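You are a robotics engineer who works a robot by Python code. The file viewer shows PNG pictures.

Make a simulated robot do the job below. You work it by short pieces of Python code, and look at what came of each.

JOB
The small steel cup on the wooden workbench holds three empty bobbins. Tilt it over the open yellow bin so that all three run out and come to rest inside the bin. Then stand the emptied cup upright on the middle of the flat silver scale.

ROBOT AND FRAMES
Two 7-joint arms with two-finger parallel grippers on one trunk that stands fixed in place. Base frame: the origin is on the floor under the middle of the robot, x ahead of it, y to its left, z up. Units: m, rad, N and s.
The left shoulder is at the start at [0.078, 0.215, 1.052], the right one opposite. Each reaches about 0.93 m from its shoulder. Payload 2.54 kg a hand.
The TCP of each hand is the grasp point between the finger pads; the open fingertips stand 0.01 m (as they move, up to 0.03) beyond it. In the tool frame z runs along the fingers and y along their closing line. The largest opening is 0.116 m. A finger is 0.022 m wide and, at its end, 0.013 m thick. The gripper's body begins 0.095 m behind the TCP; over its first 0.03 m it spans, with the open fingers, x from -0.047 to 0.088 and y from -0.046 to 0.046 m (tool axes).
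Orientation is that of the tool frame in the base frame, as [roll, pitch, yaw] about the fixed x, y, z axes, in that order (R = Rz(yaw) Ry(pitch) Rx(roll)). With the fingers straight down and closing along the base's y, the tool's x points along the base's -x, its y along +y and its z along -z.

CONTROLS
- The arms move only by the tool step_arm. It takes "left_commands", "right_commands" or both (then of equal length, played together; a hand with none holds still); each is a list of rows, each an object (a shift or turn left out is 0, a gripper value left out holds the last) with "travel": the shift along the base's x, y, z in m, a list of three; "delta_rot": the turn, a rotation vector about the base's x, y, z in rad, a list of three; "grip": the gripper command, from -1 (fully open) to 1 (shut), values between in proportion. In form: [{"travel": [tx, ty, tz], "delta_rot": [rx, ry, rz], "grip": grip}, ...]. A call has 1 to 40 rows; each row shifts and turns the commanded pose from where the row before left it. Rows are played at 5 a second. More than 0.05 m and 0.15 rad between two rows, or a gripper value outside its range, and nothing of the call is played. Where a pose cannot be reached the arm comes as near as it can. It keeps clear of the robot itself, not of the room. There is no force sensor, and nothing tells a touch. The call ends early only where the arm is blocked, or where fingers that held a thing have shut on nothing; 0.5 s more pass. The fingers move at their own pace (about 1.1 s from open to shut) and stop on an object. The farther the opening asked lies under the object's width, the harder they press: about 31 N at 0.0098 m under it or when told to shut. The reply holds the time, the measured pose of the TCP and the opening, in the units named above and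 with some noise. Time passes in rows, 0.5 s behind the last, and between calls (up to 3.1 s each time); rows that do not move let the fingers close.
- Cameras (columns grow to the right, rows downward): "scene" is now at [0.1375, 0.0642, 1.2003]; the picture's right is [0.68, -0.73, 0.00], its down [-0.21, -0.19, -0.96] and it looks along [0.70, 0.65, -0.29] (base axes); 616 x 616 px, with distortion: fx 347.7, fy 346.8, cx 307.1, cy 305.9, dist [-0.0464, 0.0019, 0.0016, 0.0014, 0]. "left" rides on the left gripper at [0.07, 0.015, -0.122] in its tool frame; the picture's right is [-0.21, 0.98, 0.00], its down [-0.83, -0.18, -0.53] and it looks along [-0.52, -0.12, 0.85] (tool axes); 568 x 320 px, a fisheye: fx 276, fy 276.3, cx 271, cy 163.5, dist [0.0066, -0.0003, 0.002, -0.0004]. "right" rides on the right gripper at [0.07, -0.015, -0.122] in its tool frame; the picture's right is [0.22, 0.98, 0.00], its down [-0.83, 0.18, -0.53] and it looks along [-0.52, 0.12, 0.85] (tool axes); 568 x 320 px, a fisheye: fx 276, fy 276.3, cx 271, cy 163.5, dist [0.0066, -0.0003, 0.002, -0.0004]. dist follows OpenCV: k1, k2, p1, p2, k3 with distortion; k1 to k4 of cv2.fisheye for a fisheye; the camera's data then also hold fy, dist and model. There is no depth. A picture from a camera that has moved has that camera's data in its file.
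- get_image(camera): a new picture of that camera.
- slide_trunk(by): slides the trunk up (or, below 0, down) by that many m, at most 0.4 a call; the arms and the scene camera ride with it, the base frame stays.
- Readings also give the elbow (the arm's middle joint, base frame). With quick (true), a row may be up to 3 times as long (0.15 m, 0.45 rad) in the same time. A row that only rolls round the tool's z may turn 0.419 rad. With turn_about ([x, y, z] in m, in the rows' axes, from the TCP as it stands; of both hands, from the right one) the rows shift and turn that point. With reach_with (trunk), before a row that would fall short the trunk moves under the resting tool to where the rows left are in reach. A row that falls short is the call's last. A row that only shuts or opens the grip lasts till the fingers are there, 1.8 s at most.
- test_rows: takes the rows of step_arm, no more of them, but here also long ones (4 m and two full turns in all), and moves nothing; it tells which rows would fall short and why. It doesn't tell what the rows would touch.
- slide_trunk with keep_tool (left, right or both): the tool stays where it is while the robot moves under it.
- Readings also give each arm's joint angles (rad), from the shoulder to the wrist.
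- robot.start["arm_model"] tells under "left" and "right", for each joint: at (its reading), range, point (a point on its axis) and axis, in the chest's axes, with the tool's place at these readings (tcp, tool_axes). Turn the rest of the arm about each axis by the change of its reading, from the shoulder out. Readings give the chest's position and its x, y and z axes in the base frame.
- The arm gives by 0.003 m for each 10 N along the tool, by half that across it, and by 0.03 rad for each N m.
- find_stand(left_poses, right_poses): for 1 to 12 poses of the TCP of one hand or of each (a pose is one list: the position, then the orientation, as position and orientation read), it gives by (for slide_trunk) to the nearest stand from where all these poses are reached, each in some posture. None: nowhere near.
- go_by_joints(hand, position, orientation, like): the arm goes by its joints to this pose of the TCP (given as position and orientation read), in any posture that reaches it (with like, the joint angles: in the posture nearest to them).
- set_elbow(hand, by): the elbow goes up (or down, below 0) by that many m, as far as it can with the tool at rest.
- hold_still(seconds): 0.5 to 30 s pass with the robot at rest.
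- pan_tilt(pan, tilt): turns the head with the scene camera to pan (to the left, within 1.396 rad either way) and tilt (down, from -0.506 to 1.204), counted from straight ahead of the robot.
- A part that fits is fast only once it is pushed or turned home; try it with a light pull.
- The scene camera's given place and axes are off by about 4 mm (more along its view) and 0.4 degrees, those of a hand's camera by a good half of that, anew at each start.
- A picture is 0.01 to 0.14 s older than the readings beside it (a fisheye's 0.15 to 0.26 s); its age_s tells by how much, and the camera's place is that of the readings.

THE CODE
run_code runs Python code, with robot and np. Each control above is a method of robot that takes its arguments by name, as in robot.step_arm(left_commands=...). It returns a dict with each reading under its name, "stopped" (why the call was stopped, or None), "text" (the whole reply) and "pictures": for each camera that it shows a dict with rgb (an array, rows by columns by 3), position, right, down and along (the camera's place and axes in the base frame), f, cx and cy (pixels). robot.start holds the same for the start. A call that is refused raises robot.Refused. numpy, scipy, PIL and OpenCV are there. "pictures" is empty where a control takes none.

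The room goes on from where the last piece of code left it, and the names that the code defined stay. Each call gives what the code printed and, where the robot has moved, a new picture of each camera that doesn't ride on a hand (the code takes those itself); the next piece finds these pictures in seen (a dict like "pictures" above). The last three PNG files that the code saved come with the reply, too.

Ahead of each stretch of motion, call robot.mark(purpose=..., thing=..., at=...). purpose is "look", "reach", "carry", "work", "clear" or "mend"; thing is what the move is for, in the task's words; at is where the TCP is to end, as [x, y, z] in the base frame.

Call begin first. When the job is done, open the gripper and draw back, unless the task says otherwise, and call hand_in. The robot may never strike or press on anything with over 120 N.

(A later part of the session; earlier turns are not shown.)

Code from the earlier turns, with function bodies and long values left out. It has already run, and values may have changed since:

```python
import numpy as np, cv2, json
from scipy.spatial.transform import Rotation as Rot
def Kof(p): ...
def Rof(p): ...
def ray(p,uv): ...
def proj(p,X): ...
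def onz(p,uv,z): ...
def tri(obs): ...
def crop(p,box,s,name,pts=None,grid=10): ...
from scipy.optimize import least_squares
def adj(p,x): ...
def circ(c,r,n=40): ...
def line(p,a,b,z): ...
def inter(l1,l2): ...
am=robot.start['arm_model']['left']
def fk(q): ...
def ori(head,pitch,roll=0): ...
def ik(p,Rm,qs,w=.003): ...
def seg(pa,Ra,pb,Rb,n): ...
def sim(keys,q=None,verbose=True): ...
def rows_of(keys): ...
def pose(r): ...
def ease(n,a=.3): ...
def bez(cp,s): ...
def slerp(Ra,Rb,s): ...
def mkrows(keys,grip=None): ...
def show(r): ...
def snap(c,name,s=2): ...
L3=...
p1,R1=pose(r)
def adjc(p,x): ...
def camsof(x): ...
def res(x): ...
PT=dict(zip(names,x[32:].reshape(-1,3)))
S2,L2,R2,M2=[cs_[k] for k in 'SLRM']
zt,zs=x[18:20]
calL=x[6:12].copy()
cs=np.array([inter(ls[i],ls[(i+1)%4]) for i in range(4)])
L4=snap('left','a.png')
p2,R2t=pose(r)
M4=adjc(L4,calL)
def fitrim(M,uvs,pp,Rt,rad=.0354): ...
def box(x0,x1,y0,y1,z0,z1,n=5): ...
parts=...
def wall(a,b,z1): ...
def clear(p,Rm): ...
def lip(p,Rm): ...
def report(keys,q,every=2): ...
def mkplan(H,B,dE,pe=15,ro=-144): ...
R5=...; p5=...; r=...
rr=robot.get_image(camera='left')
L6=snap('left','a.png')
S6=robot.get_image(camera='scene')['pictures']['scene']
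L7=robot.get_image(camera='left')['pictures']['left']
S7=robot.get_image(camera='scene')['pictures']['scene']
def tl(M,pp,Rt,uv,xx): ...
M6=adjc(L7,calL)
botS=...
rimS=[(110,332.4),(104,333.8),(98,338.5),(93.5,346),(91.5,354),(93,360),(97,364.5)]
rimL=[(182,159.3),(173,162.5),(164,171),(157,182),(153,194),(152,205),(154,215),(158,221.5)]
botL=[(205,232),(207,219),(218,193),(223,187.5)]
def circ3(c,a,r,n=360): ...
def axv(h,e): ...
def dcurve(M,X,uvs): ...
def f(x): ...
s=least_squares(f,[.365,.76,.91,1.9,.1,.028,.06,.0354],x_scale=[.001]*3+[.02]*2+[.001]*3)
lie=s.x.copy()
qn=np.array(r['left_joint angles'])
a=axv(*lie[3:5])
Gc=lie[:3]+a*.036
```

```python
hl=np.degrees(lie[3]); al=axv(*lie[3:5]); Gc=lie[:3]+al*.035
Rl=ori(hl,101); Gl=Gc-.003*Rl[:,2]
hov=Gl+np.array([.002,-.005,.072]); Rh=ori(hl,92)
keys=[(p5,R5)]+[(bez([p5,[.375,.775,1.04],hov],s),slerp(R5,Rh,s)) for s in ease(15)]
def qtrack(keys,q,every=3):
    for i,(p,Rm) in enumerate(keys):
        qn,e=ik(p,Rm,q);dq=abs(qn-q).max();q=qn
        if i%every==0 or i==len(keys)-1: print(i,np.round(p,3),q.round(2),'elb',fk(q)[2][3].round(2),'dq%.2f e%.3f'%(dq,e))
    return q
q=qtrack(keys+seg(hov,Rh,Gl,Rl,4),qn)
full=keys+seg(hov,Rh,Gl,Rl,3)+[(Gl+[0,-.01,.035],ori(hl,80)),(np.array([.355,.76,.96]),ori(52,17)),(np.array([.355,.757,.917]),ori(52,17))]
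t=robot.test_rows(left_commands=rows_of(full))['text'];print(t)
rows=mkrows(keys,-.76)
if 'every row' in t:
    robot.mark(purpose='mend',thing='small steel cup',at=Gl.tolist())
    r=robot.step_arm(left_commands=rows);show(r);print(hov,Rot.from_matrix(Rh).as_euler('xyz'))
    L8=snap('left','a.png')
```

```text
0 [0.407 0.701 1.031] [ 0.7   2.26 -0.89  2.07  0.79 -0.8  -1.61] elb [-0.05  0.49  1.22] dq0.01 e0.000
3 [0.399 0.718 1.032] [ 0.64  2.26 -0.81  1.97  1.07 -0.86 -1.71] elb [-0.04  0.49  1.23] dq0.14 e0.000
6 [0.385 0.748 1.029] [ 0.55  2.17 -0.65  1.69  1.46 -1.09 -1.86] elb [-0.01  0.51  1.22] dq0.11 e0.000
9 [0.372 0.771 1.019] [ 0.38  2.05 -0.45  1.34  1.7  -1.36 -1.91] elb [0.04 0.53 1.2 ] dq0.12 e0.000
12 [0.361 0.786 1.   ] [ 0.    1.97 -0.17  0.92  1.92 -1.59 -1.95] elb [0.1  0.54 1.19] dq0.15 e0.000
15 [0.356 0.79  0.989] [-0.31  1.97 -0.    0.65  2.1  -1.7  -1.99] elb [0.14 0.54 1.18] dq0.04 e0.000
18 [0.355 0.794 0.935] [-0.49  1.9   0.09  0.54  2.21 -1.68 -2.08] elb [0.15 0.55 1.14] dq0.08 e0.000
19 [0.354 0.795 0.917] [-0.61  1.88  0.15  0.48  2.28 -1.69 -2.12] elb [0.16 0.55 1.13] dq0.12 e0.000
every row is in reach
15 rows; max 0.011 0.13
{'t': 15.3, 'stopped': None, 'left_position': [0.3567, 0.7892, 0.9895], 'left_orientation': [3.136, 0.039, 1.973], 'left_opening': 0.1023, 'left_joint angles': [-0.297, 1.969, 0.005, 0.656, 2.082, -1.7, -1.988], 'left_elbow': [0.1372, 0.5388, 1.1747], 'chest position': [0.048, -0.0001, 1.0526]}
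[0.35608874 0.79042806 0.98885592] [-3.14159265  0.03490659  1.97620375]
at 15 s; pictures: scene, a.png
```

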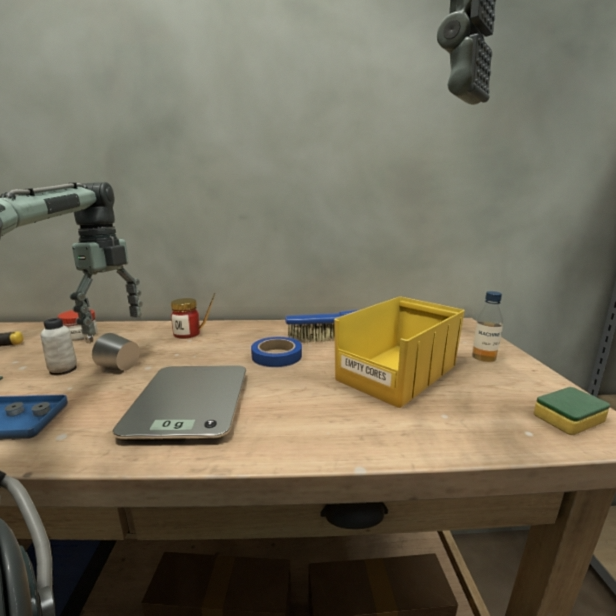

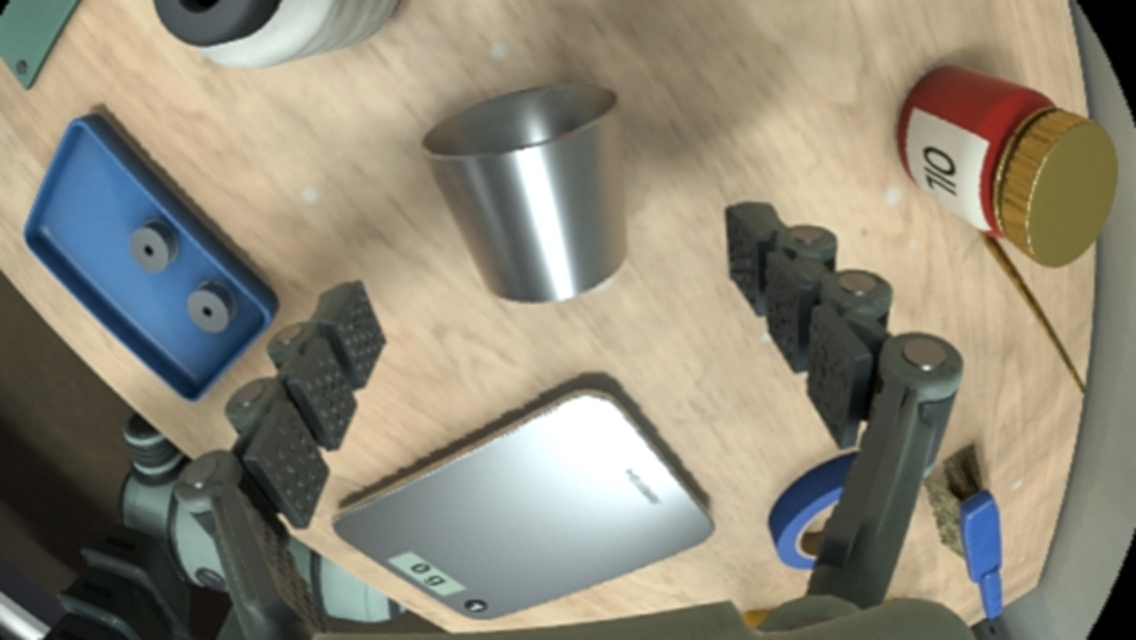

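```python
p8,R8=pose(r)
Ls=[robot.get_image(camera='left')['pictures']['left'] for _ in range(3)]
print([l['position'] for l in Ls],L8['position'])
M8=adjc(L8,calL)
pts=np.r_[circ3(lie[:3],al,lie[5],40),circ3(lie[:3]+al*lie[6],al,.0354,40),[PT[k] for k in ['s1','s2','s3','s7','s8']]]
crop(M8,(140,10,340,170),6,'a.png',proj(M8,pts))
```

```text
[array([0.3429, 0.861 , 1.1086]), array([0.3429, 0.861 , 1.1086]), array([0.3429, 0.861 , 1.1086])] [0.3429 0.861  1.1086]
at 15 s; pictures: a.png
```

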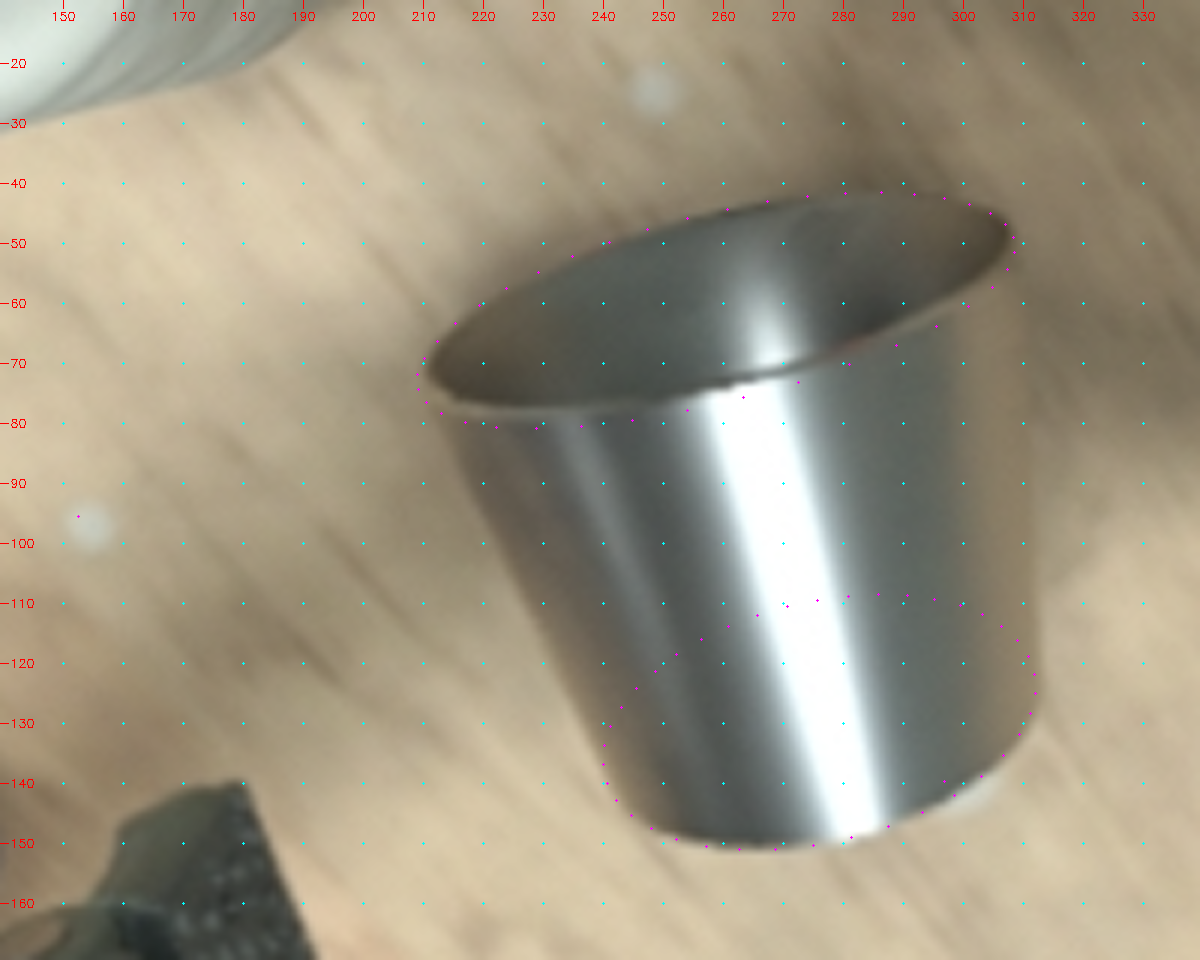

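```python
keys=[(hov,Rh)]+[(hov+(Gl-hov)*s,slerp(Rh,Rl,s)) for s in ease(7,.45)]
rows=mkrows(keys,-.76)+[dict(grip=-.76),dict(grip=0.0)]
robot.mark(purpose='mend',thing='small steel cup',at=Gl.tolist())
r=robot.step_arm(left_commands=rows);show(r);print(Gl)
L9=snap('left','a.png');S9=robot.get_image(camera='scene')['pictures']['scene'];crop(S9,(20,250,180,390),6,'b.png')
```

```text
7 rows; max 0.015 0.033
{'t': 17.9, 'stopped': None, 'left_position': [0.353, 0.7951, 0.9183], 'left_orientation': [3.139, 0.191, 1.973], 'left_opening': 0.0673, 'left_joint angles': [-0.586, 1.874, 0.168, 0.492, 2.238, -1.691, -2.114], 'left_elbow': [0.1563, 0.5477, 1.1333], 'chest position': [0.0479, -0.0002, 1.0526]}
[0.35408874 0.79542806 0.91685592]
at 18 s; pictures: scene, a.png, b.png
```

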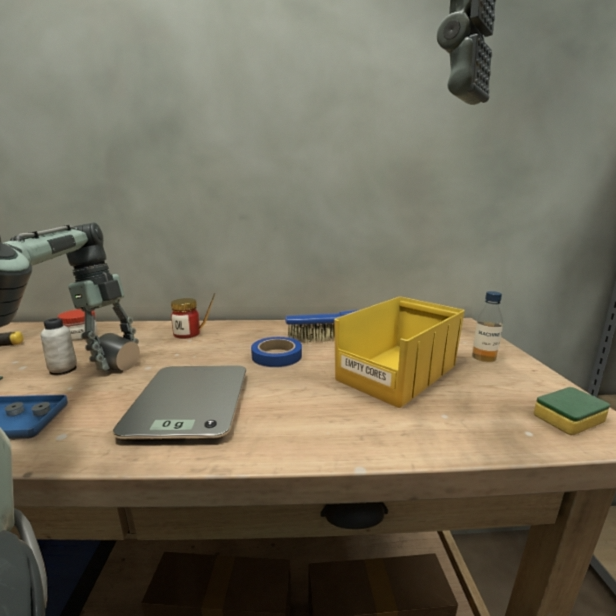

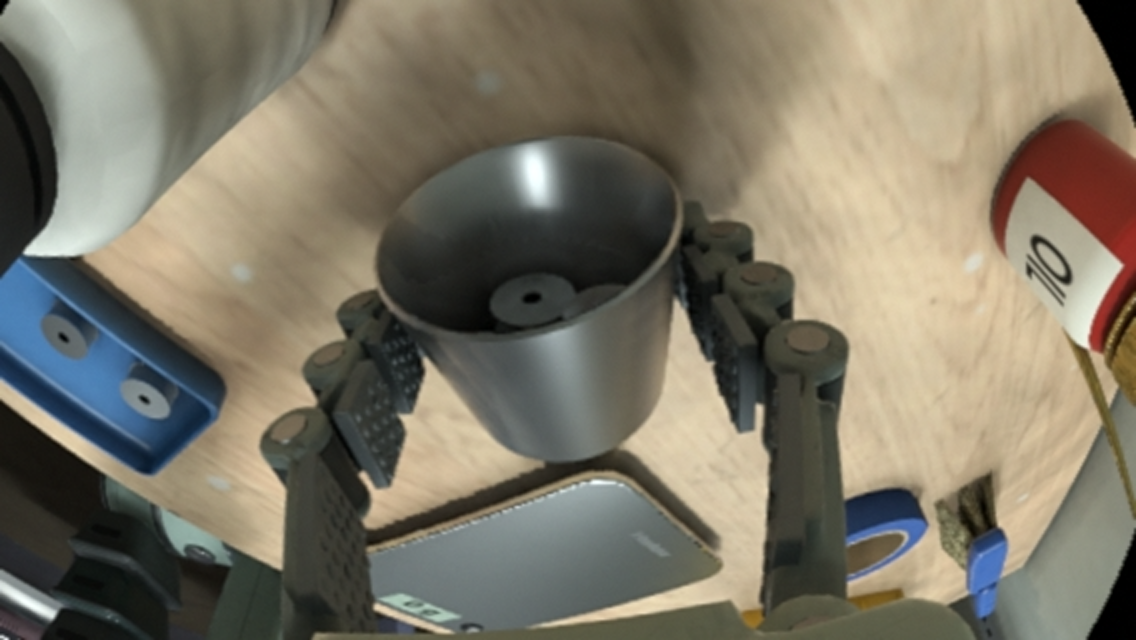

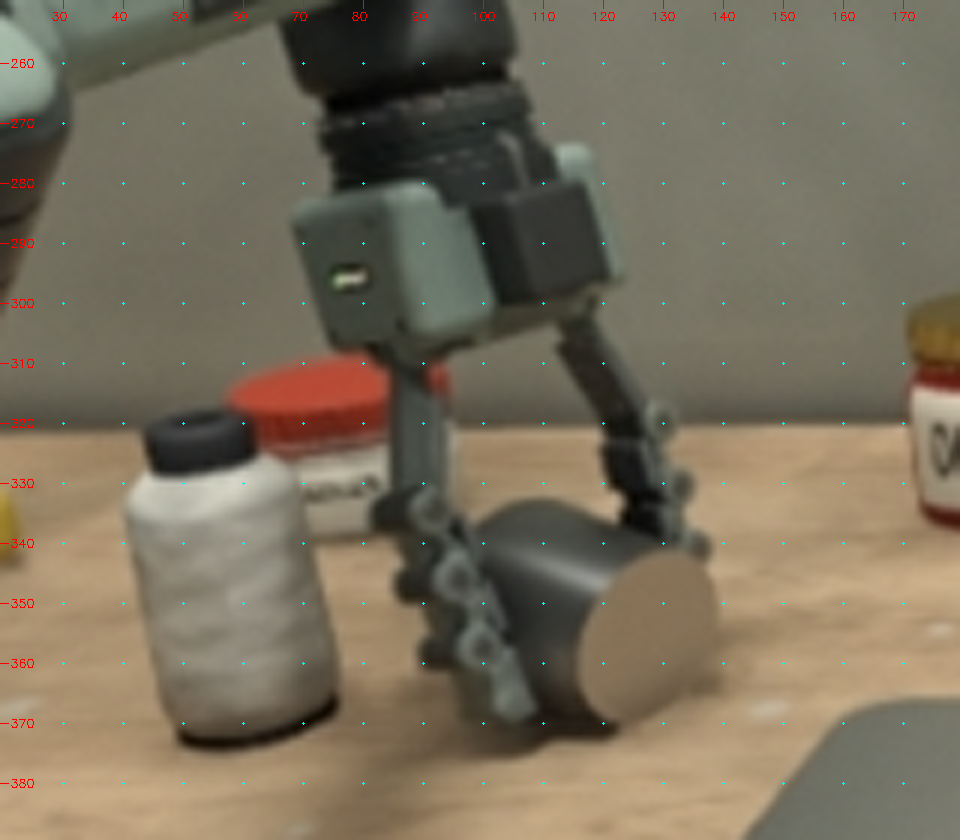

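```python
p9,R9=pose(r);M9=adjc(L9,calL)
cb9=(lie[:3]-p9)@R9;ca9=al@R9;print(cb9,ca9)
cup9=np.r_[circ3(cb9,ca9,.0295,40),circ3(cb9+ca9*.0595,ca9,.0354,40)]
hand={k:v for k,v in parts.items() if k!='cup'}
hand['f1']=box(-.012,.012,.033,.057,-.1,.026,8);hand['f2']=box(-.012,.012,-.057,-.033,-.1,.026,8)
scq=cs.astype(np.float32)
trq=np.array([onz(M8,uv,zt+.015)[:2] for uv in [(138,153),(98,200),(12,116),(42,57)]],np.float32);print(trq)
cyl=[('spool',(.2673,.8585),.027,.978),('spoolcap',(.2673,.8585),.015,.992),('jar',(.3522,1.0596),.041,.94),('oil',(.549,.860),.032,.97)]
def envclear(p,Rm,prt):
    best=(9,)
    for k,v in prt.items():
        X=p+v@Rm.T
        for nm,q_,h in [('scale',scq,zs),('tray',trq,zt+.016)]:
            dd=np.array([max(0,-cv2.pointPolygonTest(q_,(float(a),float(b)),True)) for a,b in X[:,:2]])
            best=min(best,(np.hypot(dd,np.maximum(X[:,2]-h,0)).min().round(3),k,nm))
        for nm,cc,rad,h in cyl:
            best=min(best,(np.hypot(np.maximum(np.linalg.norm(X[:,:2]-cc,axis=1)-rad,0),np.maximum(X[:,2]-h,0)).min().round(3),k,nm))
        best=min(best,((X[:,2].min()-zt).round(3),k,'bench'))
    return best
th9=np.degrees(np.arctan2(-ca9[2],ca9[0]));print(th9)
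Ru=ori(52,th9);U=np.array([.358,.758,zt-(Ru@cb9)[2]]);Uh=U+[0,0,.012]
keys=[(Gl,Rl)]+[(bez([Gl,Gl+[0,-.004,.05],Uh+[0,0,.025],Uh],s),ori(hl+(52-hl)*s**1.2,101+(th9-101)*s**1.2)) for s in ease(22)]
for k in keys[::2]: print(k[0].round(3),envclear(*k,hand),envclear(*k,{'cup':cup9}))
qtrack(keys,np.array(r['left_joint angles']),6)
rows=mkrows(keys);print(robot.test_rows(left_commands=rows)['text'])
```

```text
[-0.03334578  0.00120581  0.01459728] [ 0.95699804 -0.00243459 -0.29008417]
[[0.24348386 0.70753276]
 [0.18049376 0.6299913 ]
 [0.07080718 0.7297588 ]
 [0.13826147 0.79892284]]
16.86304660720112
[0.354 0.795 0.917] (np.float64(0.008), 'f1', 'bench') (np.float64(-0.002), 'cup', 'bench')
[0.354 0.795 0.921] (np.float64(0.012), 'f1', 'bench') (np.float64(0.002), 'cup', 'bench')
[0.354 0.793 0.93 ] (np.float64(0.022), 'f1', 'bench') (np.float64(0.009), 'cup', 'bench')
[0.355 0.79  0.941] (np.float64(0.033), 'f1', 'bench') (np.float64(0.016), 'cup', 'bench')
[0.355 0.784 0.948] (np.float64(0.039), 'f1', 'bench') (np.float64(0.02), 'cup', 'bench')
[0.356 0.778 0.951] (np.float64(0.041), 'f1', 'bench') (np.float64(0.021), 'cup', 'bench')
[0.356 0.772 0.951] (np.float64(0.039), 'f2', 'spool') (np.float64(0.02), 'cup', 'bench')
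[0.357 0.766 0.948] (np.float64(0.039), 'f1', 'bench') (np.float64(0.018), 'cup', 'bench')
[0.358 0.762 0.943] (np.float64(0.036), 'f1', 'bench') (np.float64(0.016), 'cup', 'bench')
[0.358 0.759 0.937] (np.float64(0.033), 'f1', 'bench') (np.float64(0.014), 'cup', 'bench')
[0.358 0.758 0.931] (np.float64(0.03), 'f1', 'bench') (np.float64(0.012), 'cup', 'bench')
[0.358 0.758 0.929] (np.float64(0.028), 'under', 'bench') (np.float64(0.012), 'cup', 'bench')
0 [0.354 0.795 0.917] [-0.62  1.88  0.18  0.48  2.25 -1.69 -2.12] elb [0.16 0.55 1.13] dq0.03 e0.000
6 [0.355 0.79  0.941] [-0.11  1.89 -0.12  0.86  1.93 -1.59 -2.03] elb [0.11 0.55 1.16] dq0.13 e0.000
12 [0.356 0.772 0.951] [ 0.35  2.12 -0.67  1.55  1.57 -1.13 -1.88] elb [0.03 0.52 1.22] dq0.11 e0.000
18 [0.358 0.759 0.937] [ 0.7   2.2  -1.19  2.01  0.48 -0.76 -1.31] elb [-0.04  0.51  1.2 ] dq0.23 e0.000
22 [0.358 0.758 0.929] [ 0.93  2.18 -1.45  2.04 -0.01 -0.71 -1.1 ] elb [-0.07  0.51  1.17] dq0.03 e0.000
22 rows; max 0.006 0.12
every row is in reach
at 18 s; pictures: scene
```

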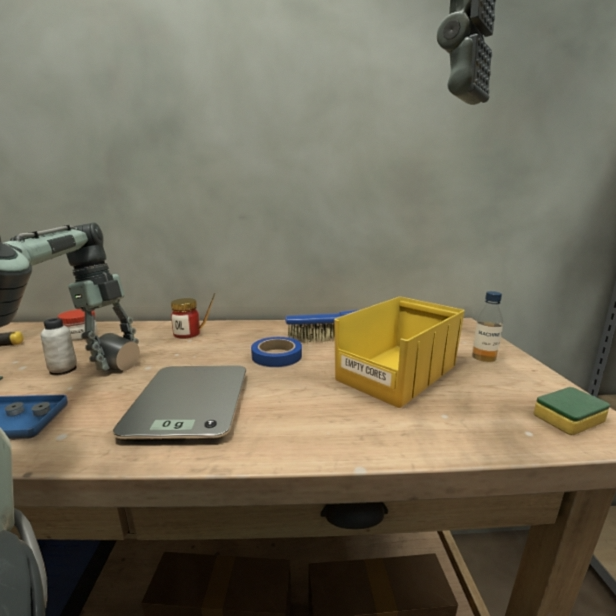

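```python
robot.mark(purpose='mend',thing='small steel cup',at=U.tolist())
r=robot.step_arm(left_commands=rows);show(r);print(Uh)
L10=snap('left','a.png');S10=robot.get_image(camera='scene')['pictures']['scene'];crop(S10,(20,280,180,420),6,'b.png')
p10,R10=pose(r)
crop(L10,(170,50,370,245),5,'c.png',proj(M9,p9+cup9@R9.T))
```

```text
{'t': 22.8, 'stopped': None, 'left_position': [0.3585, 0.7571, 0.9298], 'left_orientation': [3.128, -1.275, 0.917], 'left_opening': 0.0673, 'left_joint angles': [0.881, 2.192, -1.424, 2.039, -0.014, -0.707, -1.059], 'left_elbow': [-0.0651, 0.5109, 1.1753], 'chest position': [0.048, -0.0002, 1.0526]}
[0.358      0.758      0.92928049]
at 23 s; pictures: scene, a.png, b.png, c.png
```

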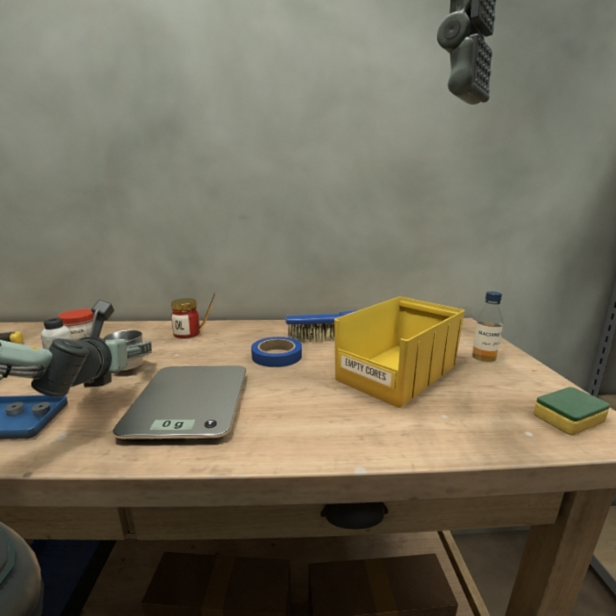

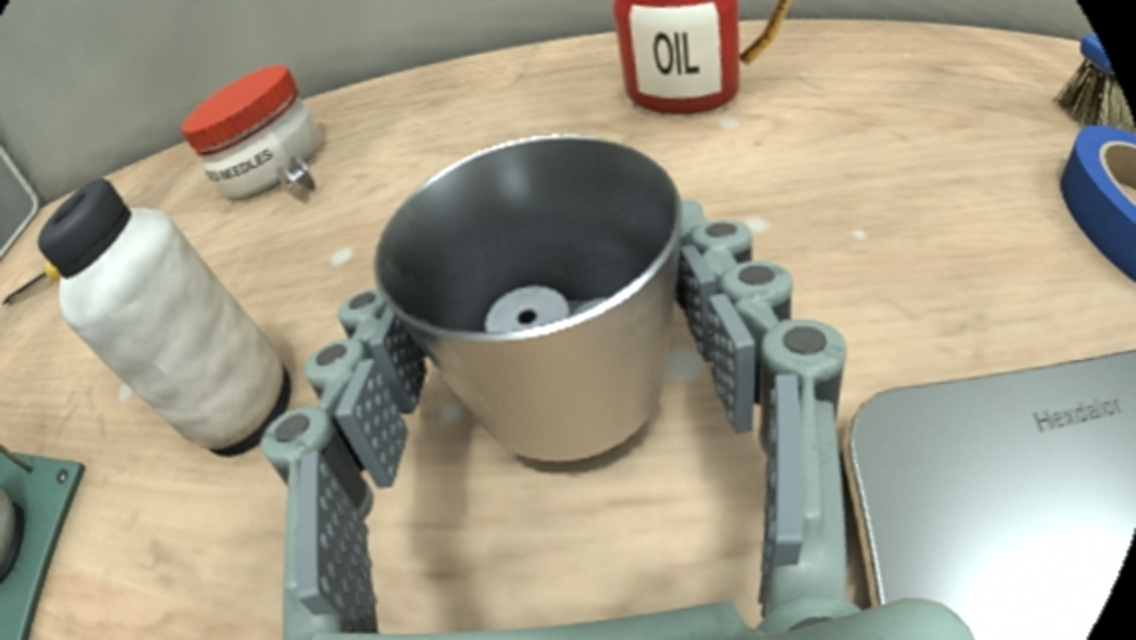

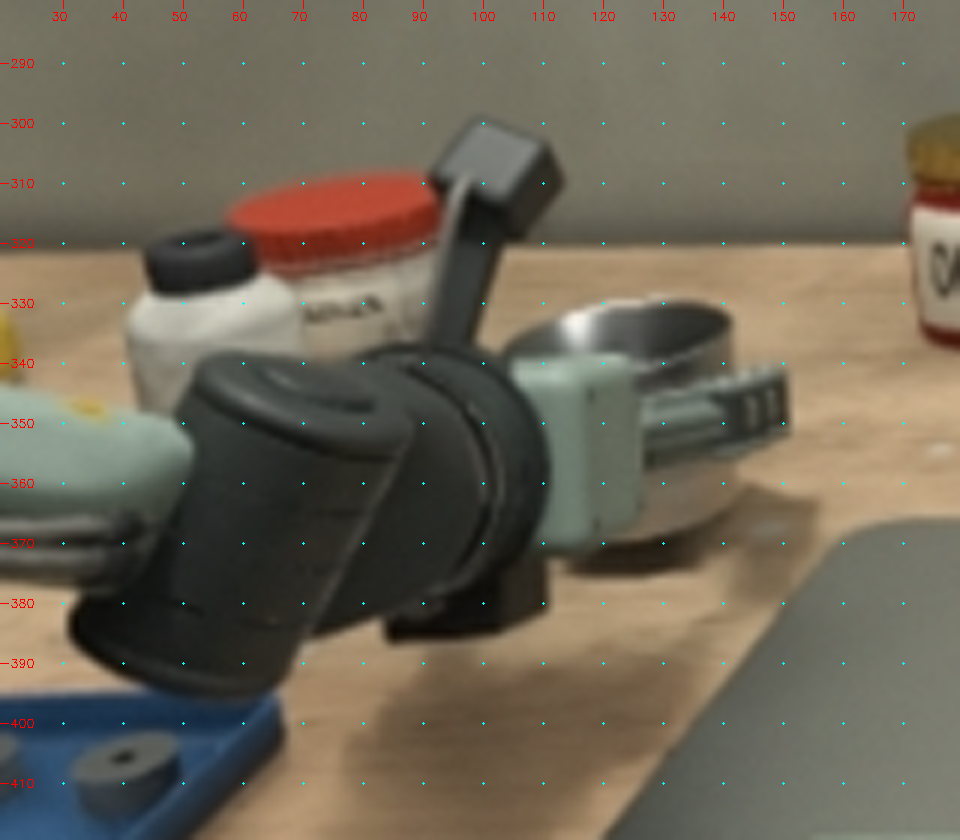

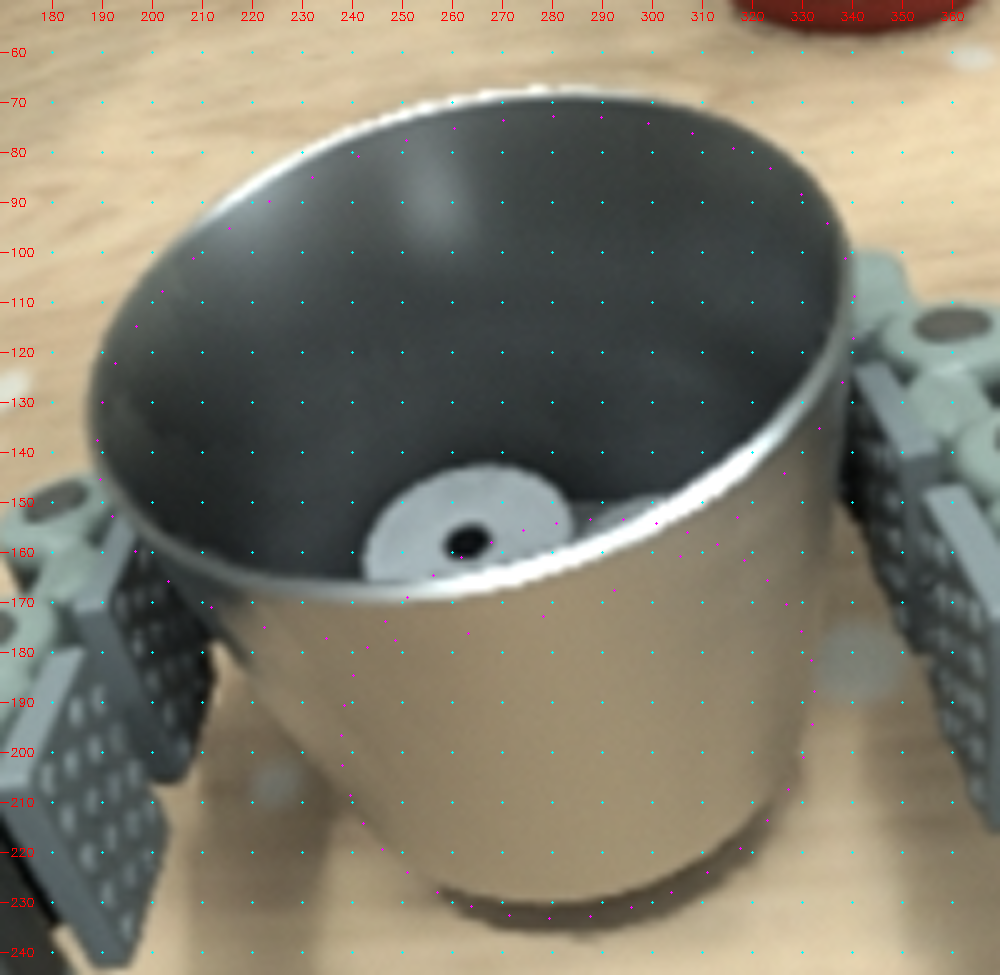

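```python
M10=adjc(L10,calL)
rim10=[(187,132),(192,113),(210,93.5),(230,80),(250,71),(278,66.8),(305,69.5),(325,79),(337,93),(341,108),(336,125),(322,142.5),(300,157),(275,167),(250,170.5),(225,168.5),(205,162),(192,150)]
a_,b_,e=fitrim(M10,rim10,p10,R10);print(a_,b_,e,p10+R10@a_,R10@b_)
print(tri([(S2,(122.7,336.6)),(M10,proj(M10,p10+R10@a_)[0])]))
print('spots',proj(M10,[PT[k] for k in ['s1','s2','s3','s7']]).round(1),'seen (341,182) (377.5,112) (170.5,128) (429,116.8)')
print('bobbin',tri([(S2,(88.5,337.8)),(M6,(136.3,125.3)),(M10,(147.3,88.5))]))
crop(L10,(125,65,175,110),20,'a.png',grid=5);crop(L7,(120,110,155,140),24,'b.png',grid=5)
```

```text
[ 0.02623521  0.00338331 -0.00370653] [ 0.95470493  0.00301829 -0.29753889] 0.0007112409083416607 [0.36361369 0.75829456 0.95598959] [-0.00466556 -0.00440186  0.99997943]
(array([0.3621, 0.7577, 0.9561]), [[0.5, -0.4], [-1.6, 2.0]])
spots [[339.  183.9]
 [376.6 113.7]
 [169.2 128.3]
 [428.8 118.8]] seen (341,182) (377.5,112) (170.5,128) (429,116.8)
bobbin (array([0.3542, 0.9868, 0.893 ]), [[0.1, -0.1], [-0.2, -0.1], [0.0, 0.3]])
at 23 s; pictures: a.png, b.png
```

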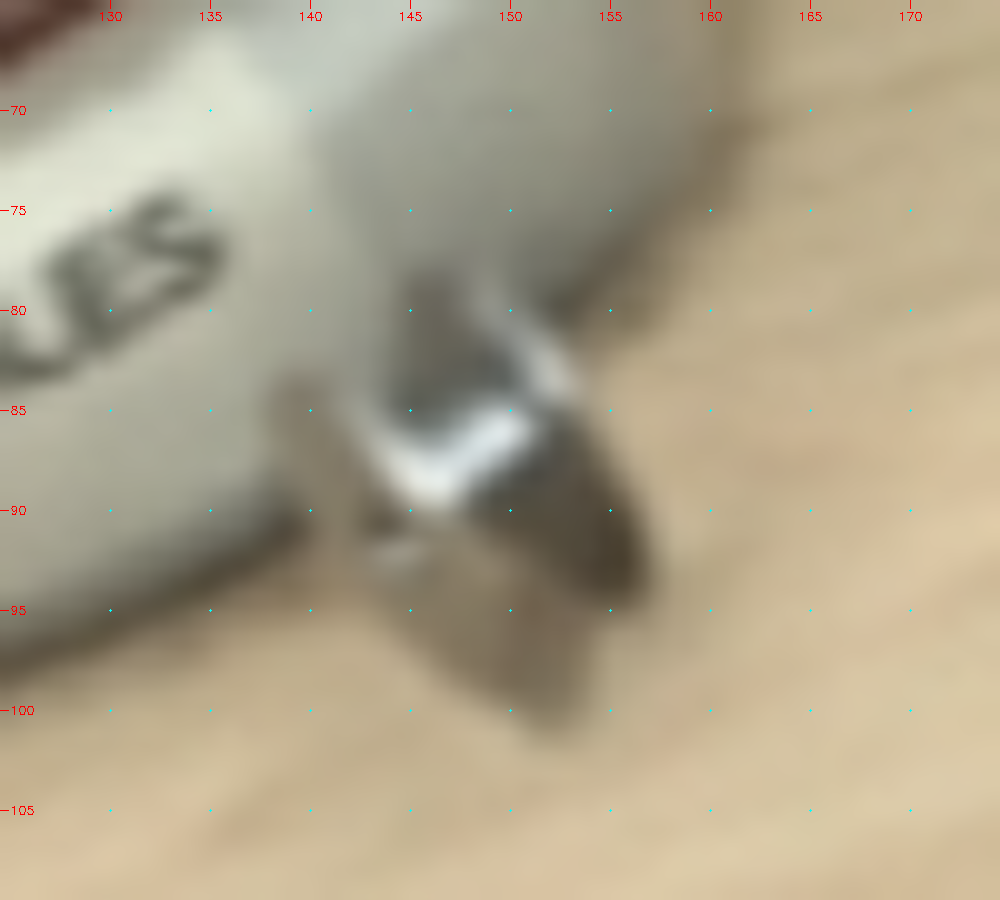

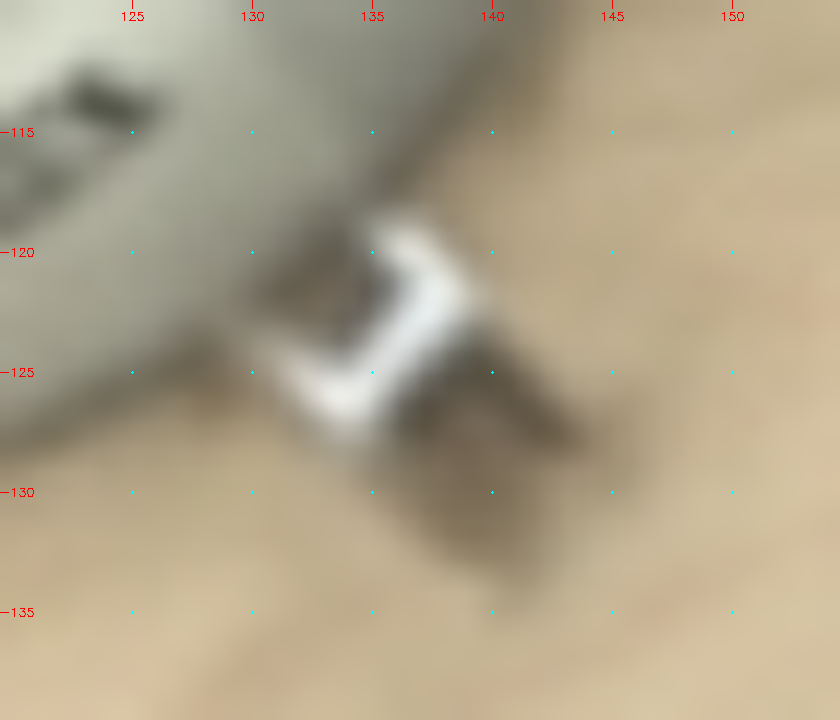

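```python
U=Uh-[0,0,.014]
bob=np.array([.3542,.9868,.893]);Rbo=ori(98,45);Gb=bob-Rbo@[-.004,0,.021]
preb=Gb-Rbo[:,2]*.04+[0,0,.008]
ss=ease(16)
keys=[(U,Ru)]+[(bez([U,U+[-.005,-.01,.12],[.37,.86,1.03],preb],s),slerp(Ru,Rbo,s)) for s in ss]
grips=[-.7 if s<.25 else .38 for s in ss]
def handw(w):
    h=dict(hand);h['f1']=box(-.012,.012,w/2,w/2+.022,-.1,.026,8);h['f2']=box(-.012,.012,-w/2-.022,-w/2,-.1,.026,8);return h
cl=[envclear(*k,handw(.1 if i<11 else .036)) for i,k in enumerate(keys)];print(cl)
print([k[0][2].round(3) for k in keys],grips)
t=robot.test_rows(left_commands=rows_of([(Uh,Ru)]+keys+[(Gb,Rbo)]))['text'];print(t)
if 'every row' in t and min(cl)[0]>.012:
    robot.mark(purpose='mend',thing='small steel cup',at=U.tolist())
    r=robot.step_arm(left_commands=[dict(travel=[0,0,-d]) for d in (.005,.005,.003,.001)]+[dict(grip=0.),dict(grip=-.7)]);show(r)
    L11=snap('left','a.png')
    if r['stopped'] is None and r['left_opening']>.09:
        rows=mkrows(keys)
        for w,g in zip(rows,grips): w['grip']=g
        robot.mark(purpose='mend',thing='bobbin',at=Gb.tolist())
        r=robot.step_arm(left_commands=rows);show(r);print(preb)
        L12=snap('left','b.png')
```

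```text
[(np.float64(0.014), 'f1', 'scale'), (np.float64(0.018), 'f1', 'scale'), (np.float64(0.031), 'f1', 'scale'), (np.float64(0.031), 'f2', 'spool'), (np.float64(0.027), 'f2', 'spool'), (np.float64(0.021), 'f2', 'spool'), (np.float64(0.016), 'f2', 'spool'), (np.float64(0.01), 'f2', 'spool'), (np.float64(0.004), 'f2', 'spool'), (np.float64(0.002), 'f2', 'spool'), (np.float64(0.007), 'f2', 'spool'), (np.float64(0.031), 'f2', 'spool'), (np.float64(0.032), 'f2', 'spool'), (np.float64(0.035), 'f2', 'spool'), (np.float64(0.038), 'body', 'spool'), (np.float64(0.034), 'body', 'spool'), (np.float64(0.034), 'body', 'spool')]
[np.float64(0.915), np.float64(0.92), np.float64(0.933), np.float64(0.95), np.float64(0.969), np.float64(0.984), np.float64(0.996), np.float64(1.004), np.float64(1.007), np.float64(1.007), np.float64(1.003), np.float64(0.995), np.float64(0.984), np.float64(0.971), np.float64(0.959), np.float64(0.95), np.float64(0.947)] [-0.7, -0.7, -0.7, -0.7, 0.38, 0.38, 0.38, 0.38, 0.38, 0.38, 0.38, 0.38, 0.38, 0.38, 0.38, 0.38]
every row is in reach
at 23 s; pictures: scene
```

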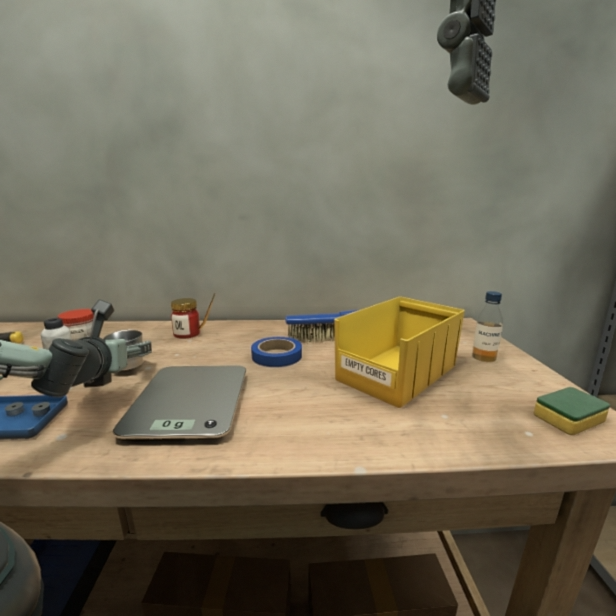

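```python
cupxy=np.array([.363,.758]);cyl.append(('cup',tuple(cupxy),.0355,.942))
keys=[(U,Ru)]+[(bez([U,U+[0,0,.11],[.40,.79,1.02],[.40,.89,1.01],preb],s),slerp(Ru,Rbo,s)) for s in ss]
cl=[envclear(*k,handw(.1 if i<11 else .036)) for i,k in enumerate(keys)];print(cl)
t=robot.test_rows(left_commands=rows_of([(Uh,Ru)]+keys+[(Gb,Rbo)]))['text'];print(t)
if 'every row' in t and min(cl)[0]>.009:
    robot.mark(purpose='mend',thing='small steel cup',at=U.tolist())
    r=robot.step_arm(left_commands=[dict(travel=[0,0,-d]) for d in (.005,.005,.003,.001)]+[dict(grip=0.),dict(grip=-.76)]);show(r)
    L11=snap('left','a.png')
    if r['stopped'] is None and r['left_opening']>.09:
        rows=mkrows(keys)
        for w,g in zip(rows,grips): w['grip']=-.76 if g<0 else g
        robot.mark(purpose='mend',thing='bobbin',at=Gb.tolist())
        r=robot.step_arm(left_commands=rows);show(r);print(preb)
        L12=snap('left','b.png')
```

```text
[(np.float64(0.011), 'f1', 'cup'), (np.float64(0.011), 'f1', 'cup'), (np.float64(0.011), 'f1', 'cup'), (np.float64(0.012), 'f1', 'cup'), (np.float64(0.024), 'f1', 'cup'), (np.float64(0.031), 'f2', 'spool'), (np.float64(0.03), 'f2', 'spool'), (np.float64(0.029), 'f2', 'spool'), (np.float64(0.027), 'f2', 'spool'), (np.float64(0.026), 'f2', 'spool'), (np.float64(0.023), 'f2', 'spool'), (np.float64(0.052), 'f2', 'spool'), (np.float64(0.049), 'f2', 'spool'), (np.float64(0.046), 'f2', 'spool'), (np.float64(0.042), 'body', 'spool'), (np.float64(0.036), 'body', 'spool'), (np.float64(0.034), 'body', 'spool')]
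every row is in reach
{'t': 24.6, 'stopped': None, 'left_position': [0.3569, 0.7577, 0.917], 'left_orientation': [3.132, -1.276, 0.917], 'left_opening': 0.1016, 'left_joint angles': [0.895, 2.169, -1.461, 2.03, -0.056, -0.723, -1.033], 'left_elbow': [-0.0622, 0.5152, 1.1668], 'chest position': [0.0479, -0.0002, 1.0526]}
16 rows; max 0.025 0.074
{'t': 28.2, 'stopped': None, 'left_position': [0.3592, 0.9459, 0.9491], 'left_orientation': [3.138, -0.786, 1.709], 'left_opening': 0.0357, 'left_joint angles': [-0.361, 1.843, 0.023, 0.845, 1.265, -1.127, -1.923], 'left_elbow': [0.1313, 0.5537, 1.1349], 'chest position': [0.0479, -0.0002, 1.0529]}
[0.35980938 0.94688716 0.94696194]
at 28 s; pictures: scene, a.png, b.png
```

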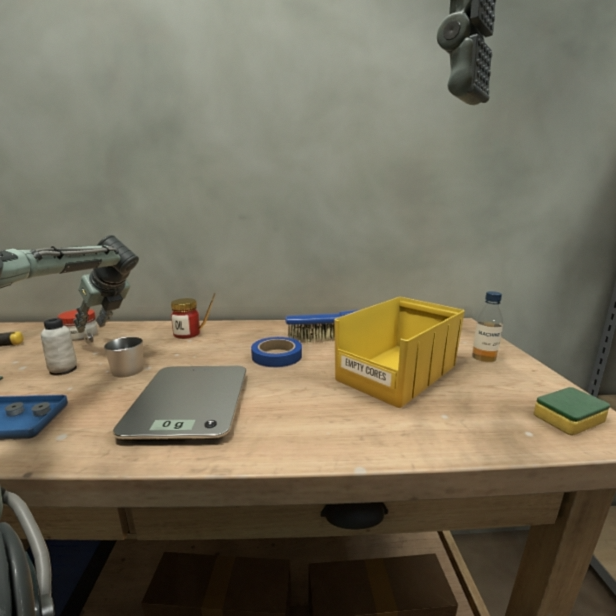

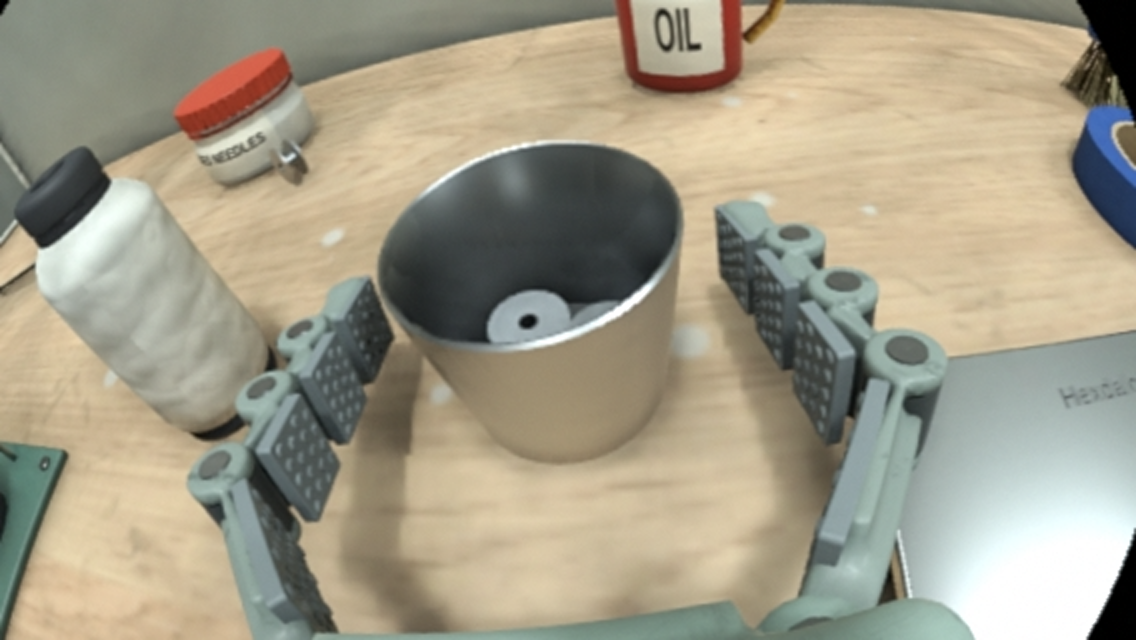

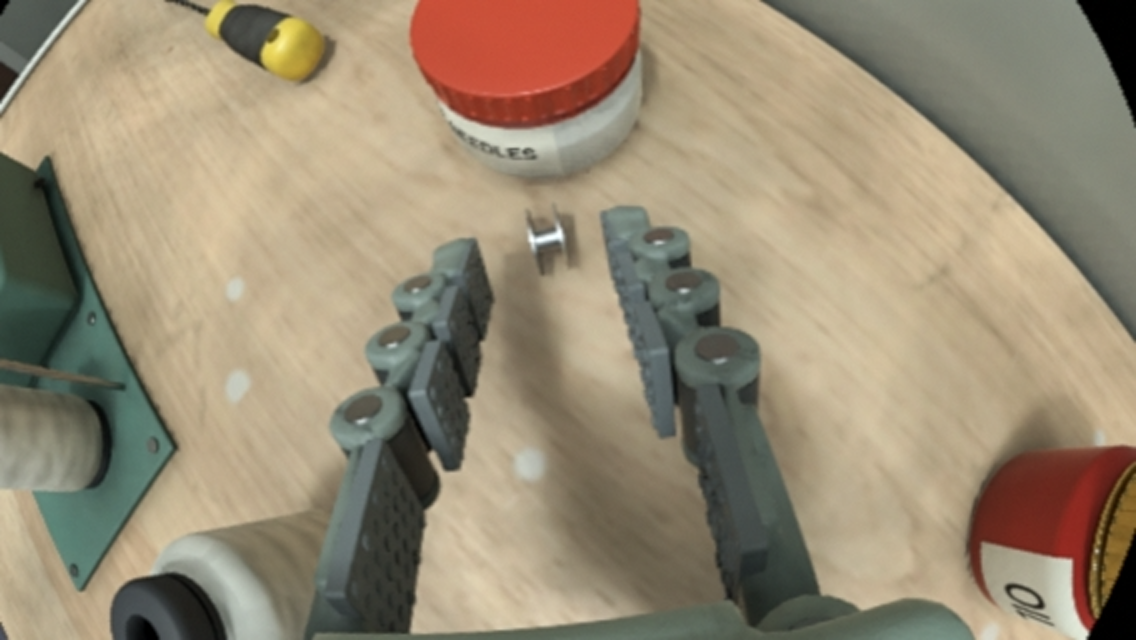

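```python
p12,R12=pose(r);M12=adjc(L12,calL);S12=seen['scene']
bx=Rbo[:,1]
pts=np.r_[circ3(bob+bx*.0055,bx,.012,30),circ3(bob-bx*.0055,bx,.012,30)]
crop(M12,(245,80,305,145),14,'a.png',proj(M12,pts),grid=5)
print(onz(M12,(273,119.3),.893),'spot',onz(M12,(264.3,232),zt),PT['s3'],'jar foot',onz(M12,(272,89),zt))
for uv in [(329,117),(341.5,141),(358,173.5),(208,141),(196.5,168),(180.5,204),(303,104),(236,118.5),(246.5,149)]: print(tl(M12,p12,R12,uv,.0118))
crop(S12,(70,300,160,390),10,'b.png',proj(S2,circ([*cupxy,.942],.0354)))
```

```text
[0.35347317 0.98680262 0.893     ] spot [0.34401616 0.90514482 0.88113409] [0.34267895 0.90323103 0.88114887] jar foot [0.35149917 1.01837706 0.88113409]
[0.0118 0.0325 0.0056]
[ 0.0118  0.033  -0.0202]
[ 0.0118  0.0337 -0.0441]
[ 0.0118 -0.0303  0.0052]
[ 0.0118 -0.0304 -0.0202]
[ 0.0118 -0.0313 -0.0443]
[0.0118 0.0219 0.0298]
[ 0.0118 -0.0177  0.0281]
[ 0.0118 -0.0081 -0.0118]
at 28 s; pictures: a.png, b.png
```

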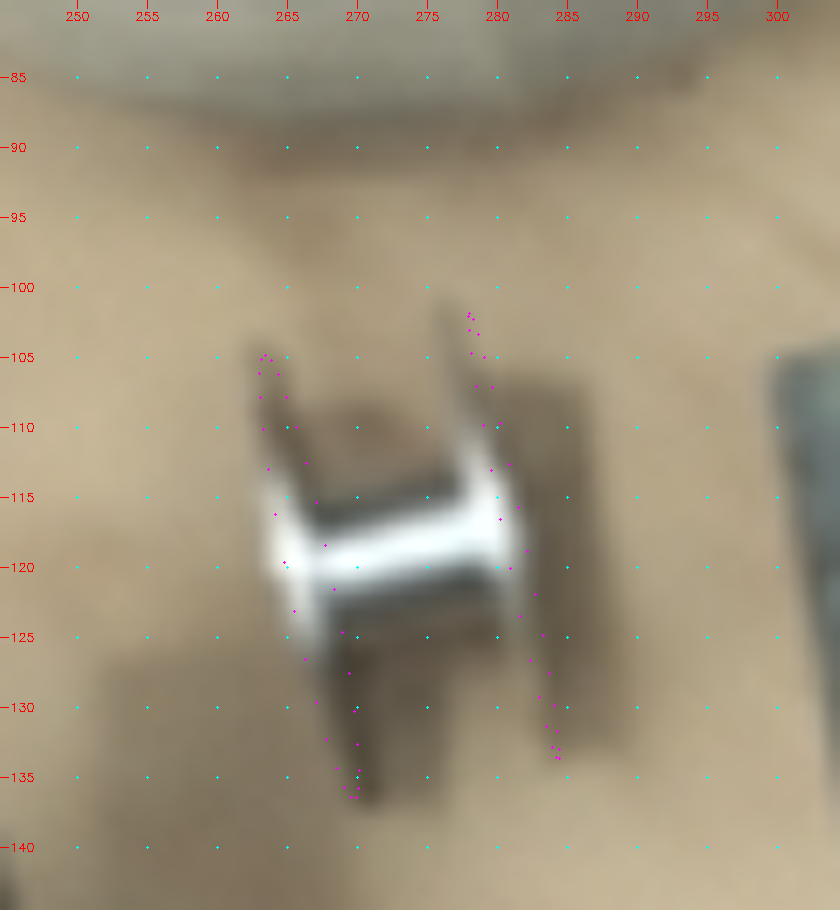

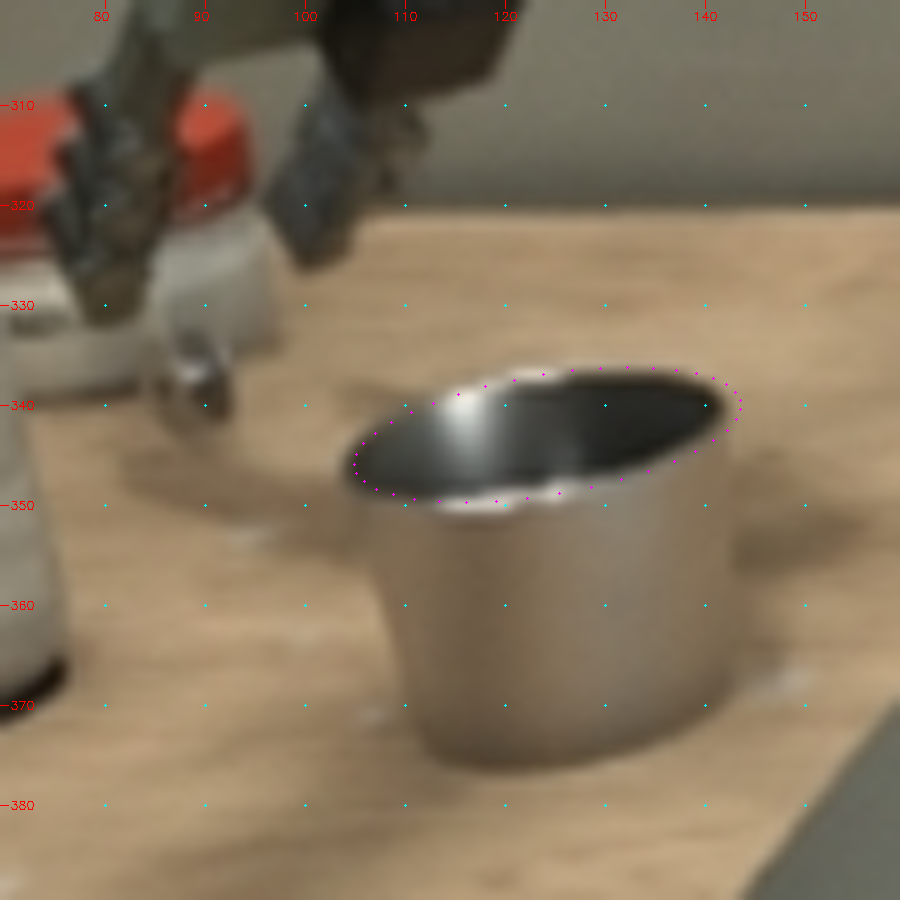

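```python
off=np.array([-.0006,-.0006,.0014])   # measured minus bookkeeping
bob=np.array([.3533,.9866,.893])
Gb=bob-Rbo@[-.005,0,.0243]-off
keys=[(preb,Rbo)]+[(preb+(Gb-preb)*s,Rbo) for s in ease(6,.45)]
robot.mark(purpose='mend',thing='bobbin',at=Gb.tolist())
r=robot.step_arm(left_commands=mkrows(keys,.38)+[dict(grip=.38),dict(grip=1.)]);show(r);print(Gb+off)
L13=snap('left','a.png');S13=robot.get_image(camera='scene')['pictures']['scene'];crop(S13,(50,290,150,380),10,'b.png')
```

```text
6 rows; max 0.011 0.0
{'t': 30.6, 'stopped': None, 'left_position': [0.3552, 0.973, 0.9139], 'left_orientation': [3.138, -0.787, 1.709], 'left_opening': 0.0108, 'left_joint angles': [-0.691, 1.857, 0.169, 0.674, 1.421, -0.997, -1.983], 'left_elbow': [0.1593, 0.5504, 1.12], 'chest position': [0.0479, -0.0002, 1.0529]}
[0.35519932 0.97308565 0.91371823]
at 31 s; pictures: scene, a.png, b.png
```

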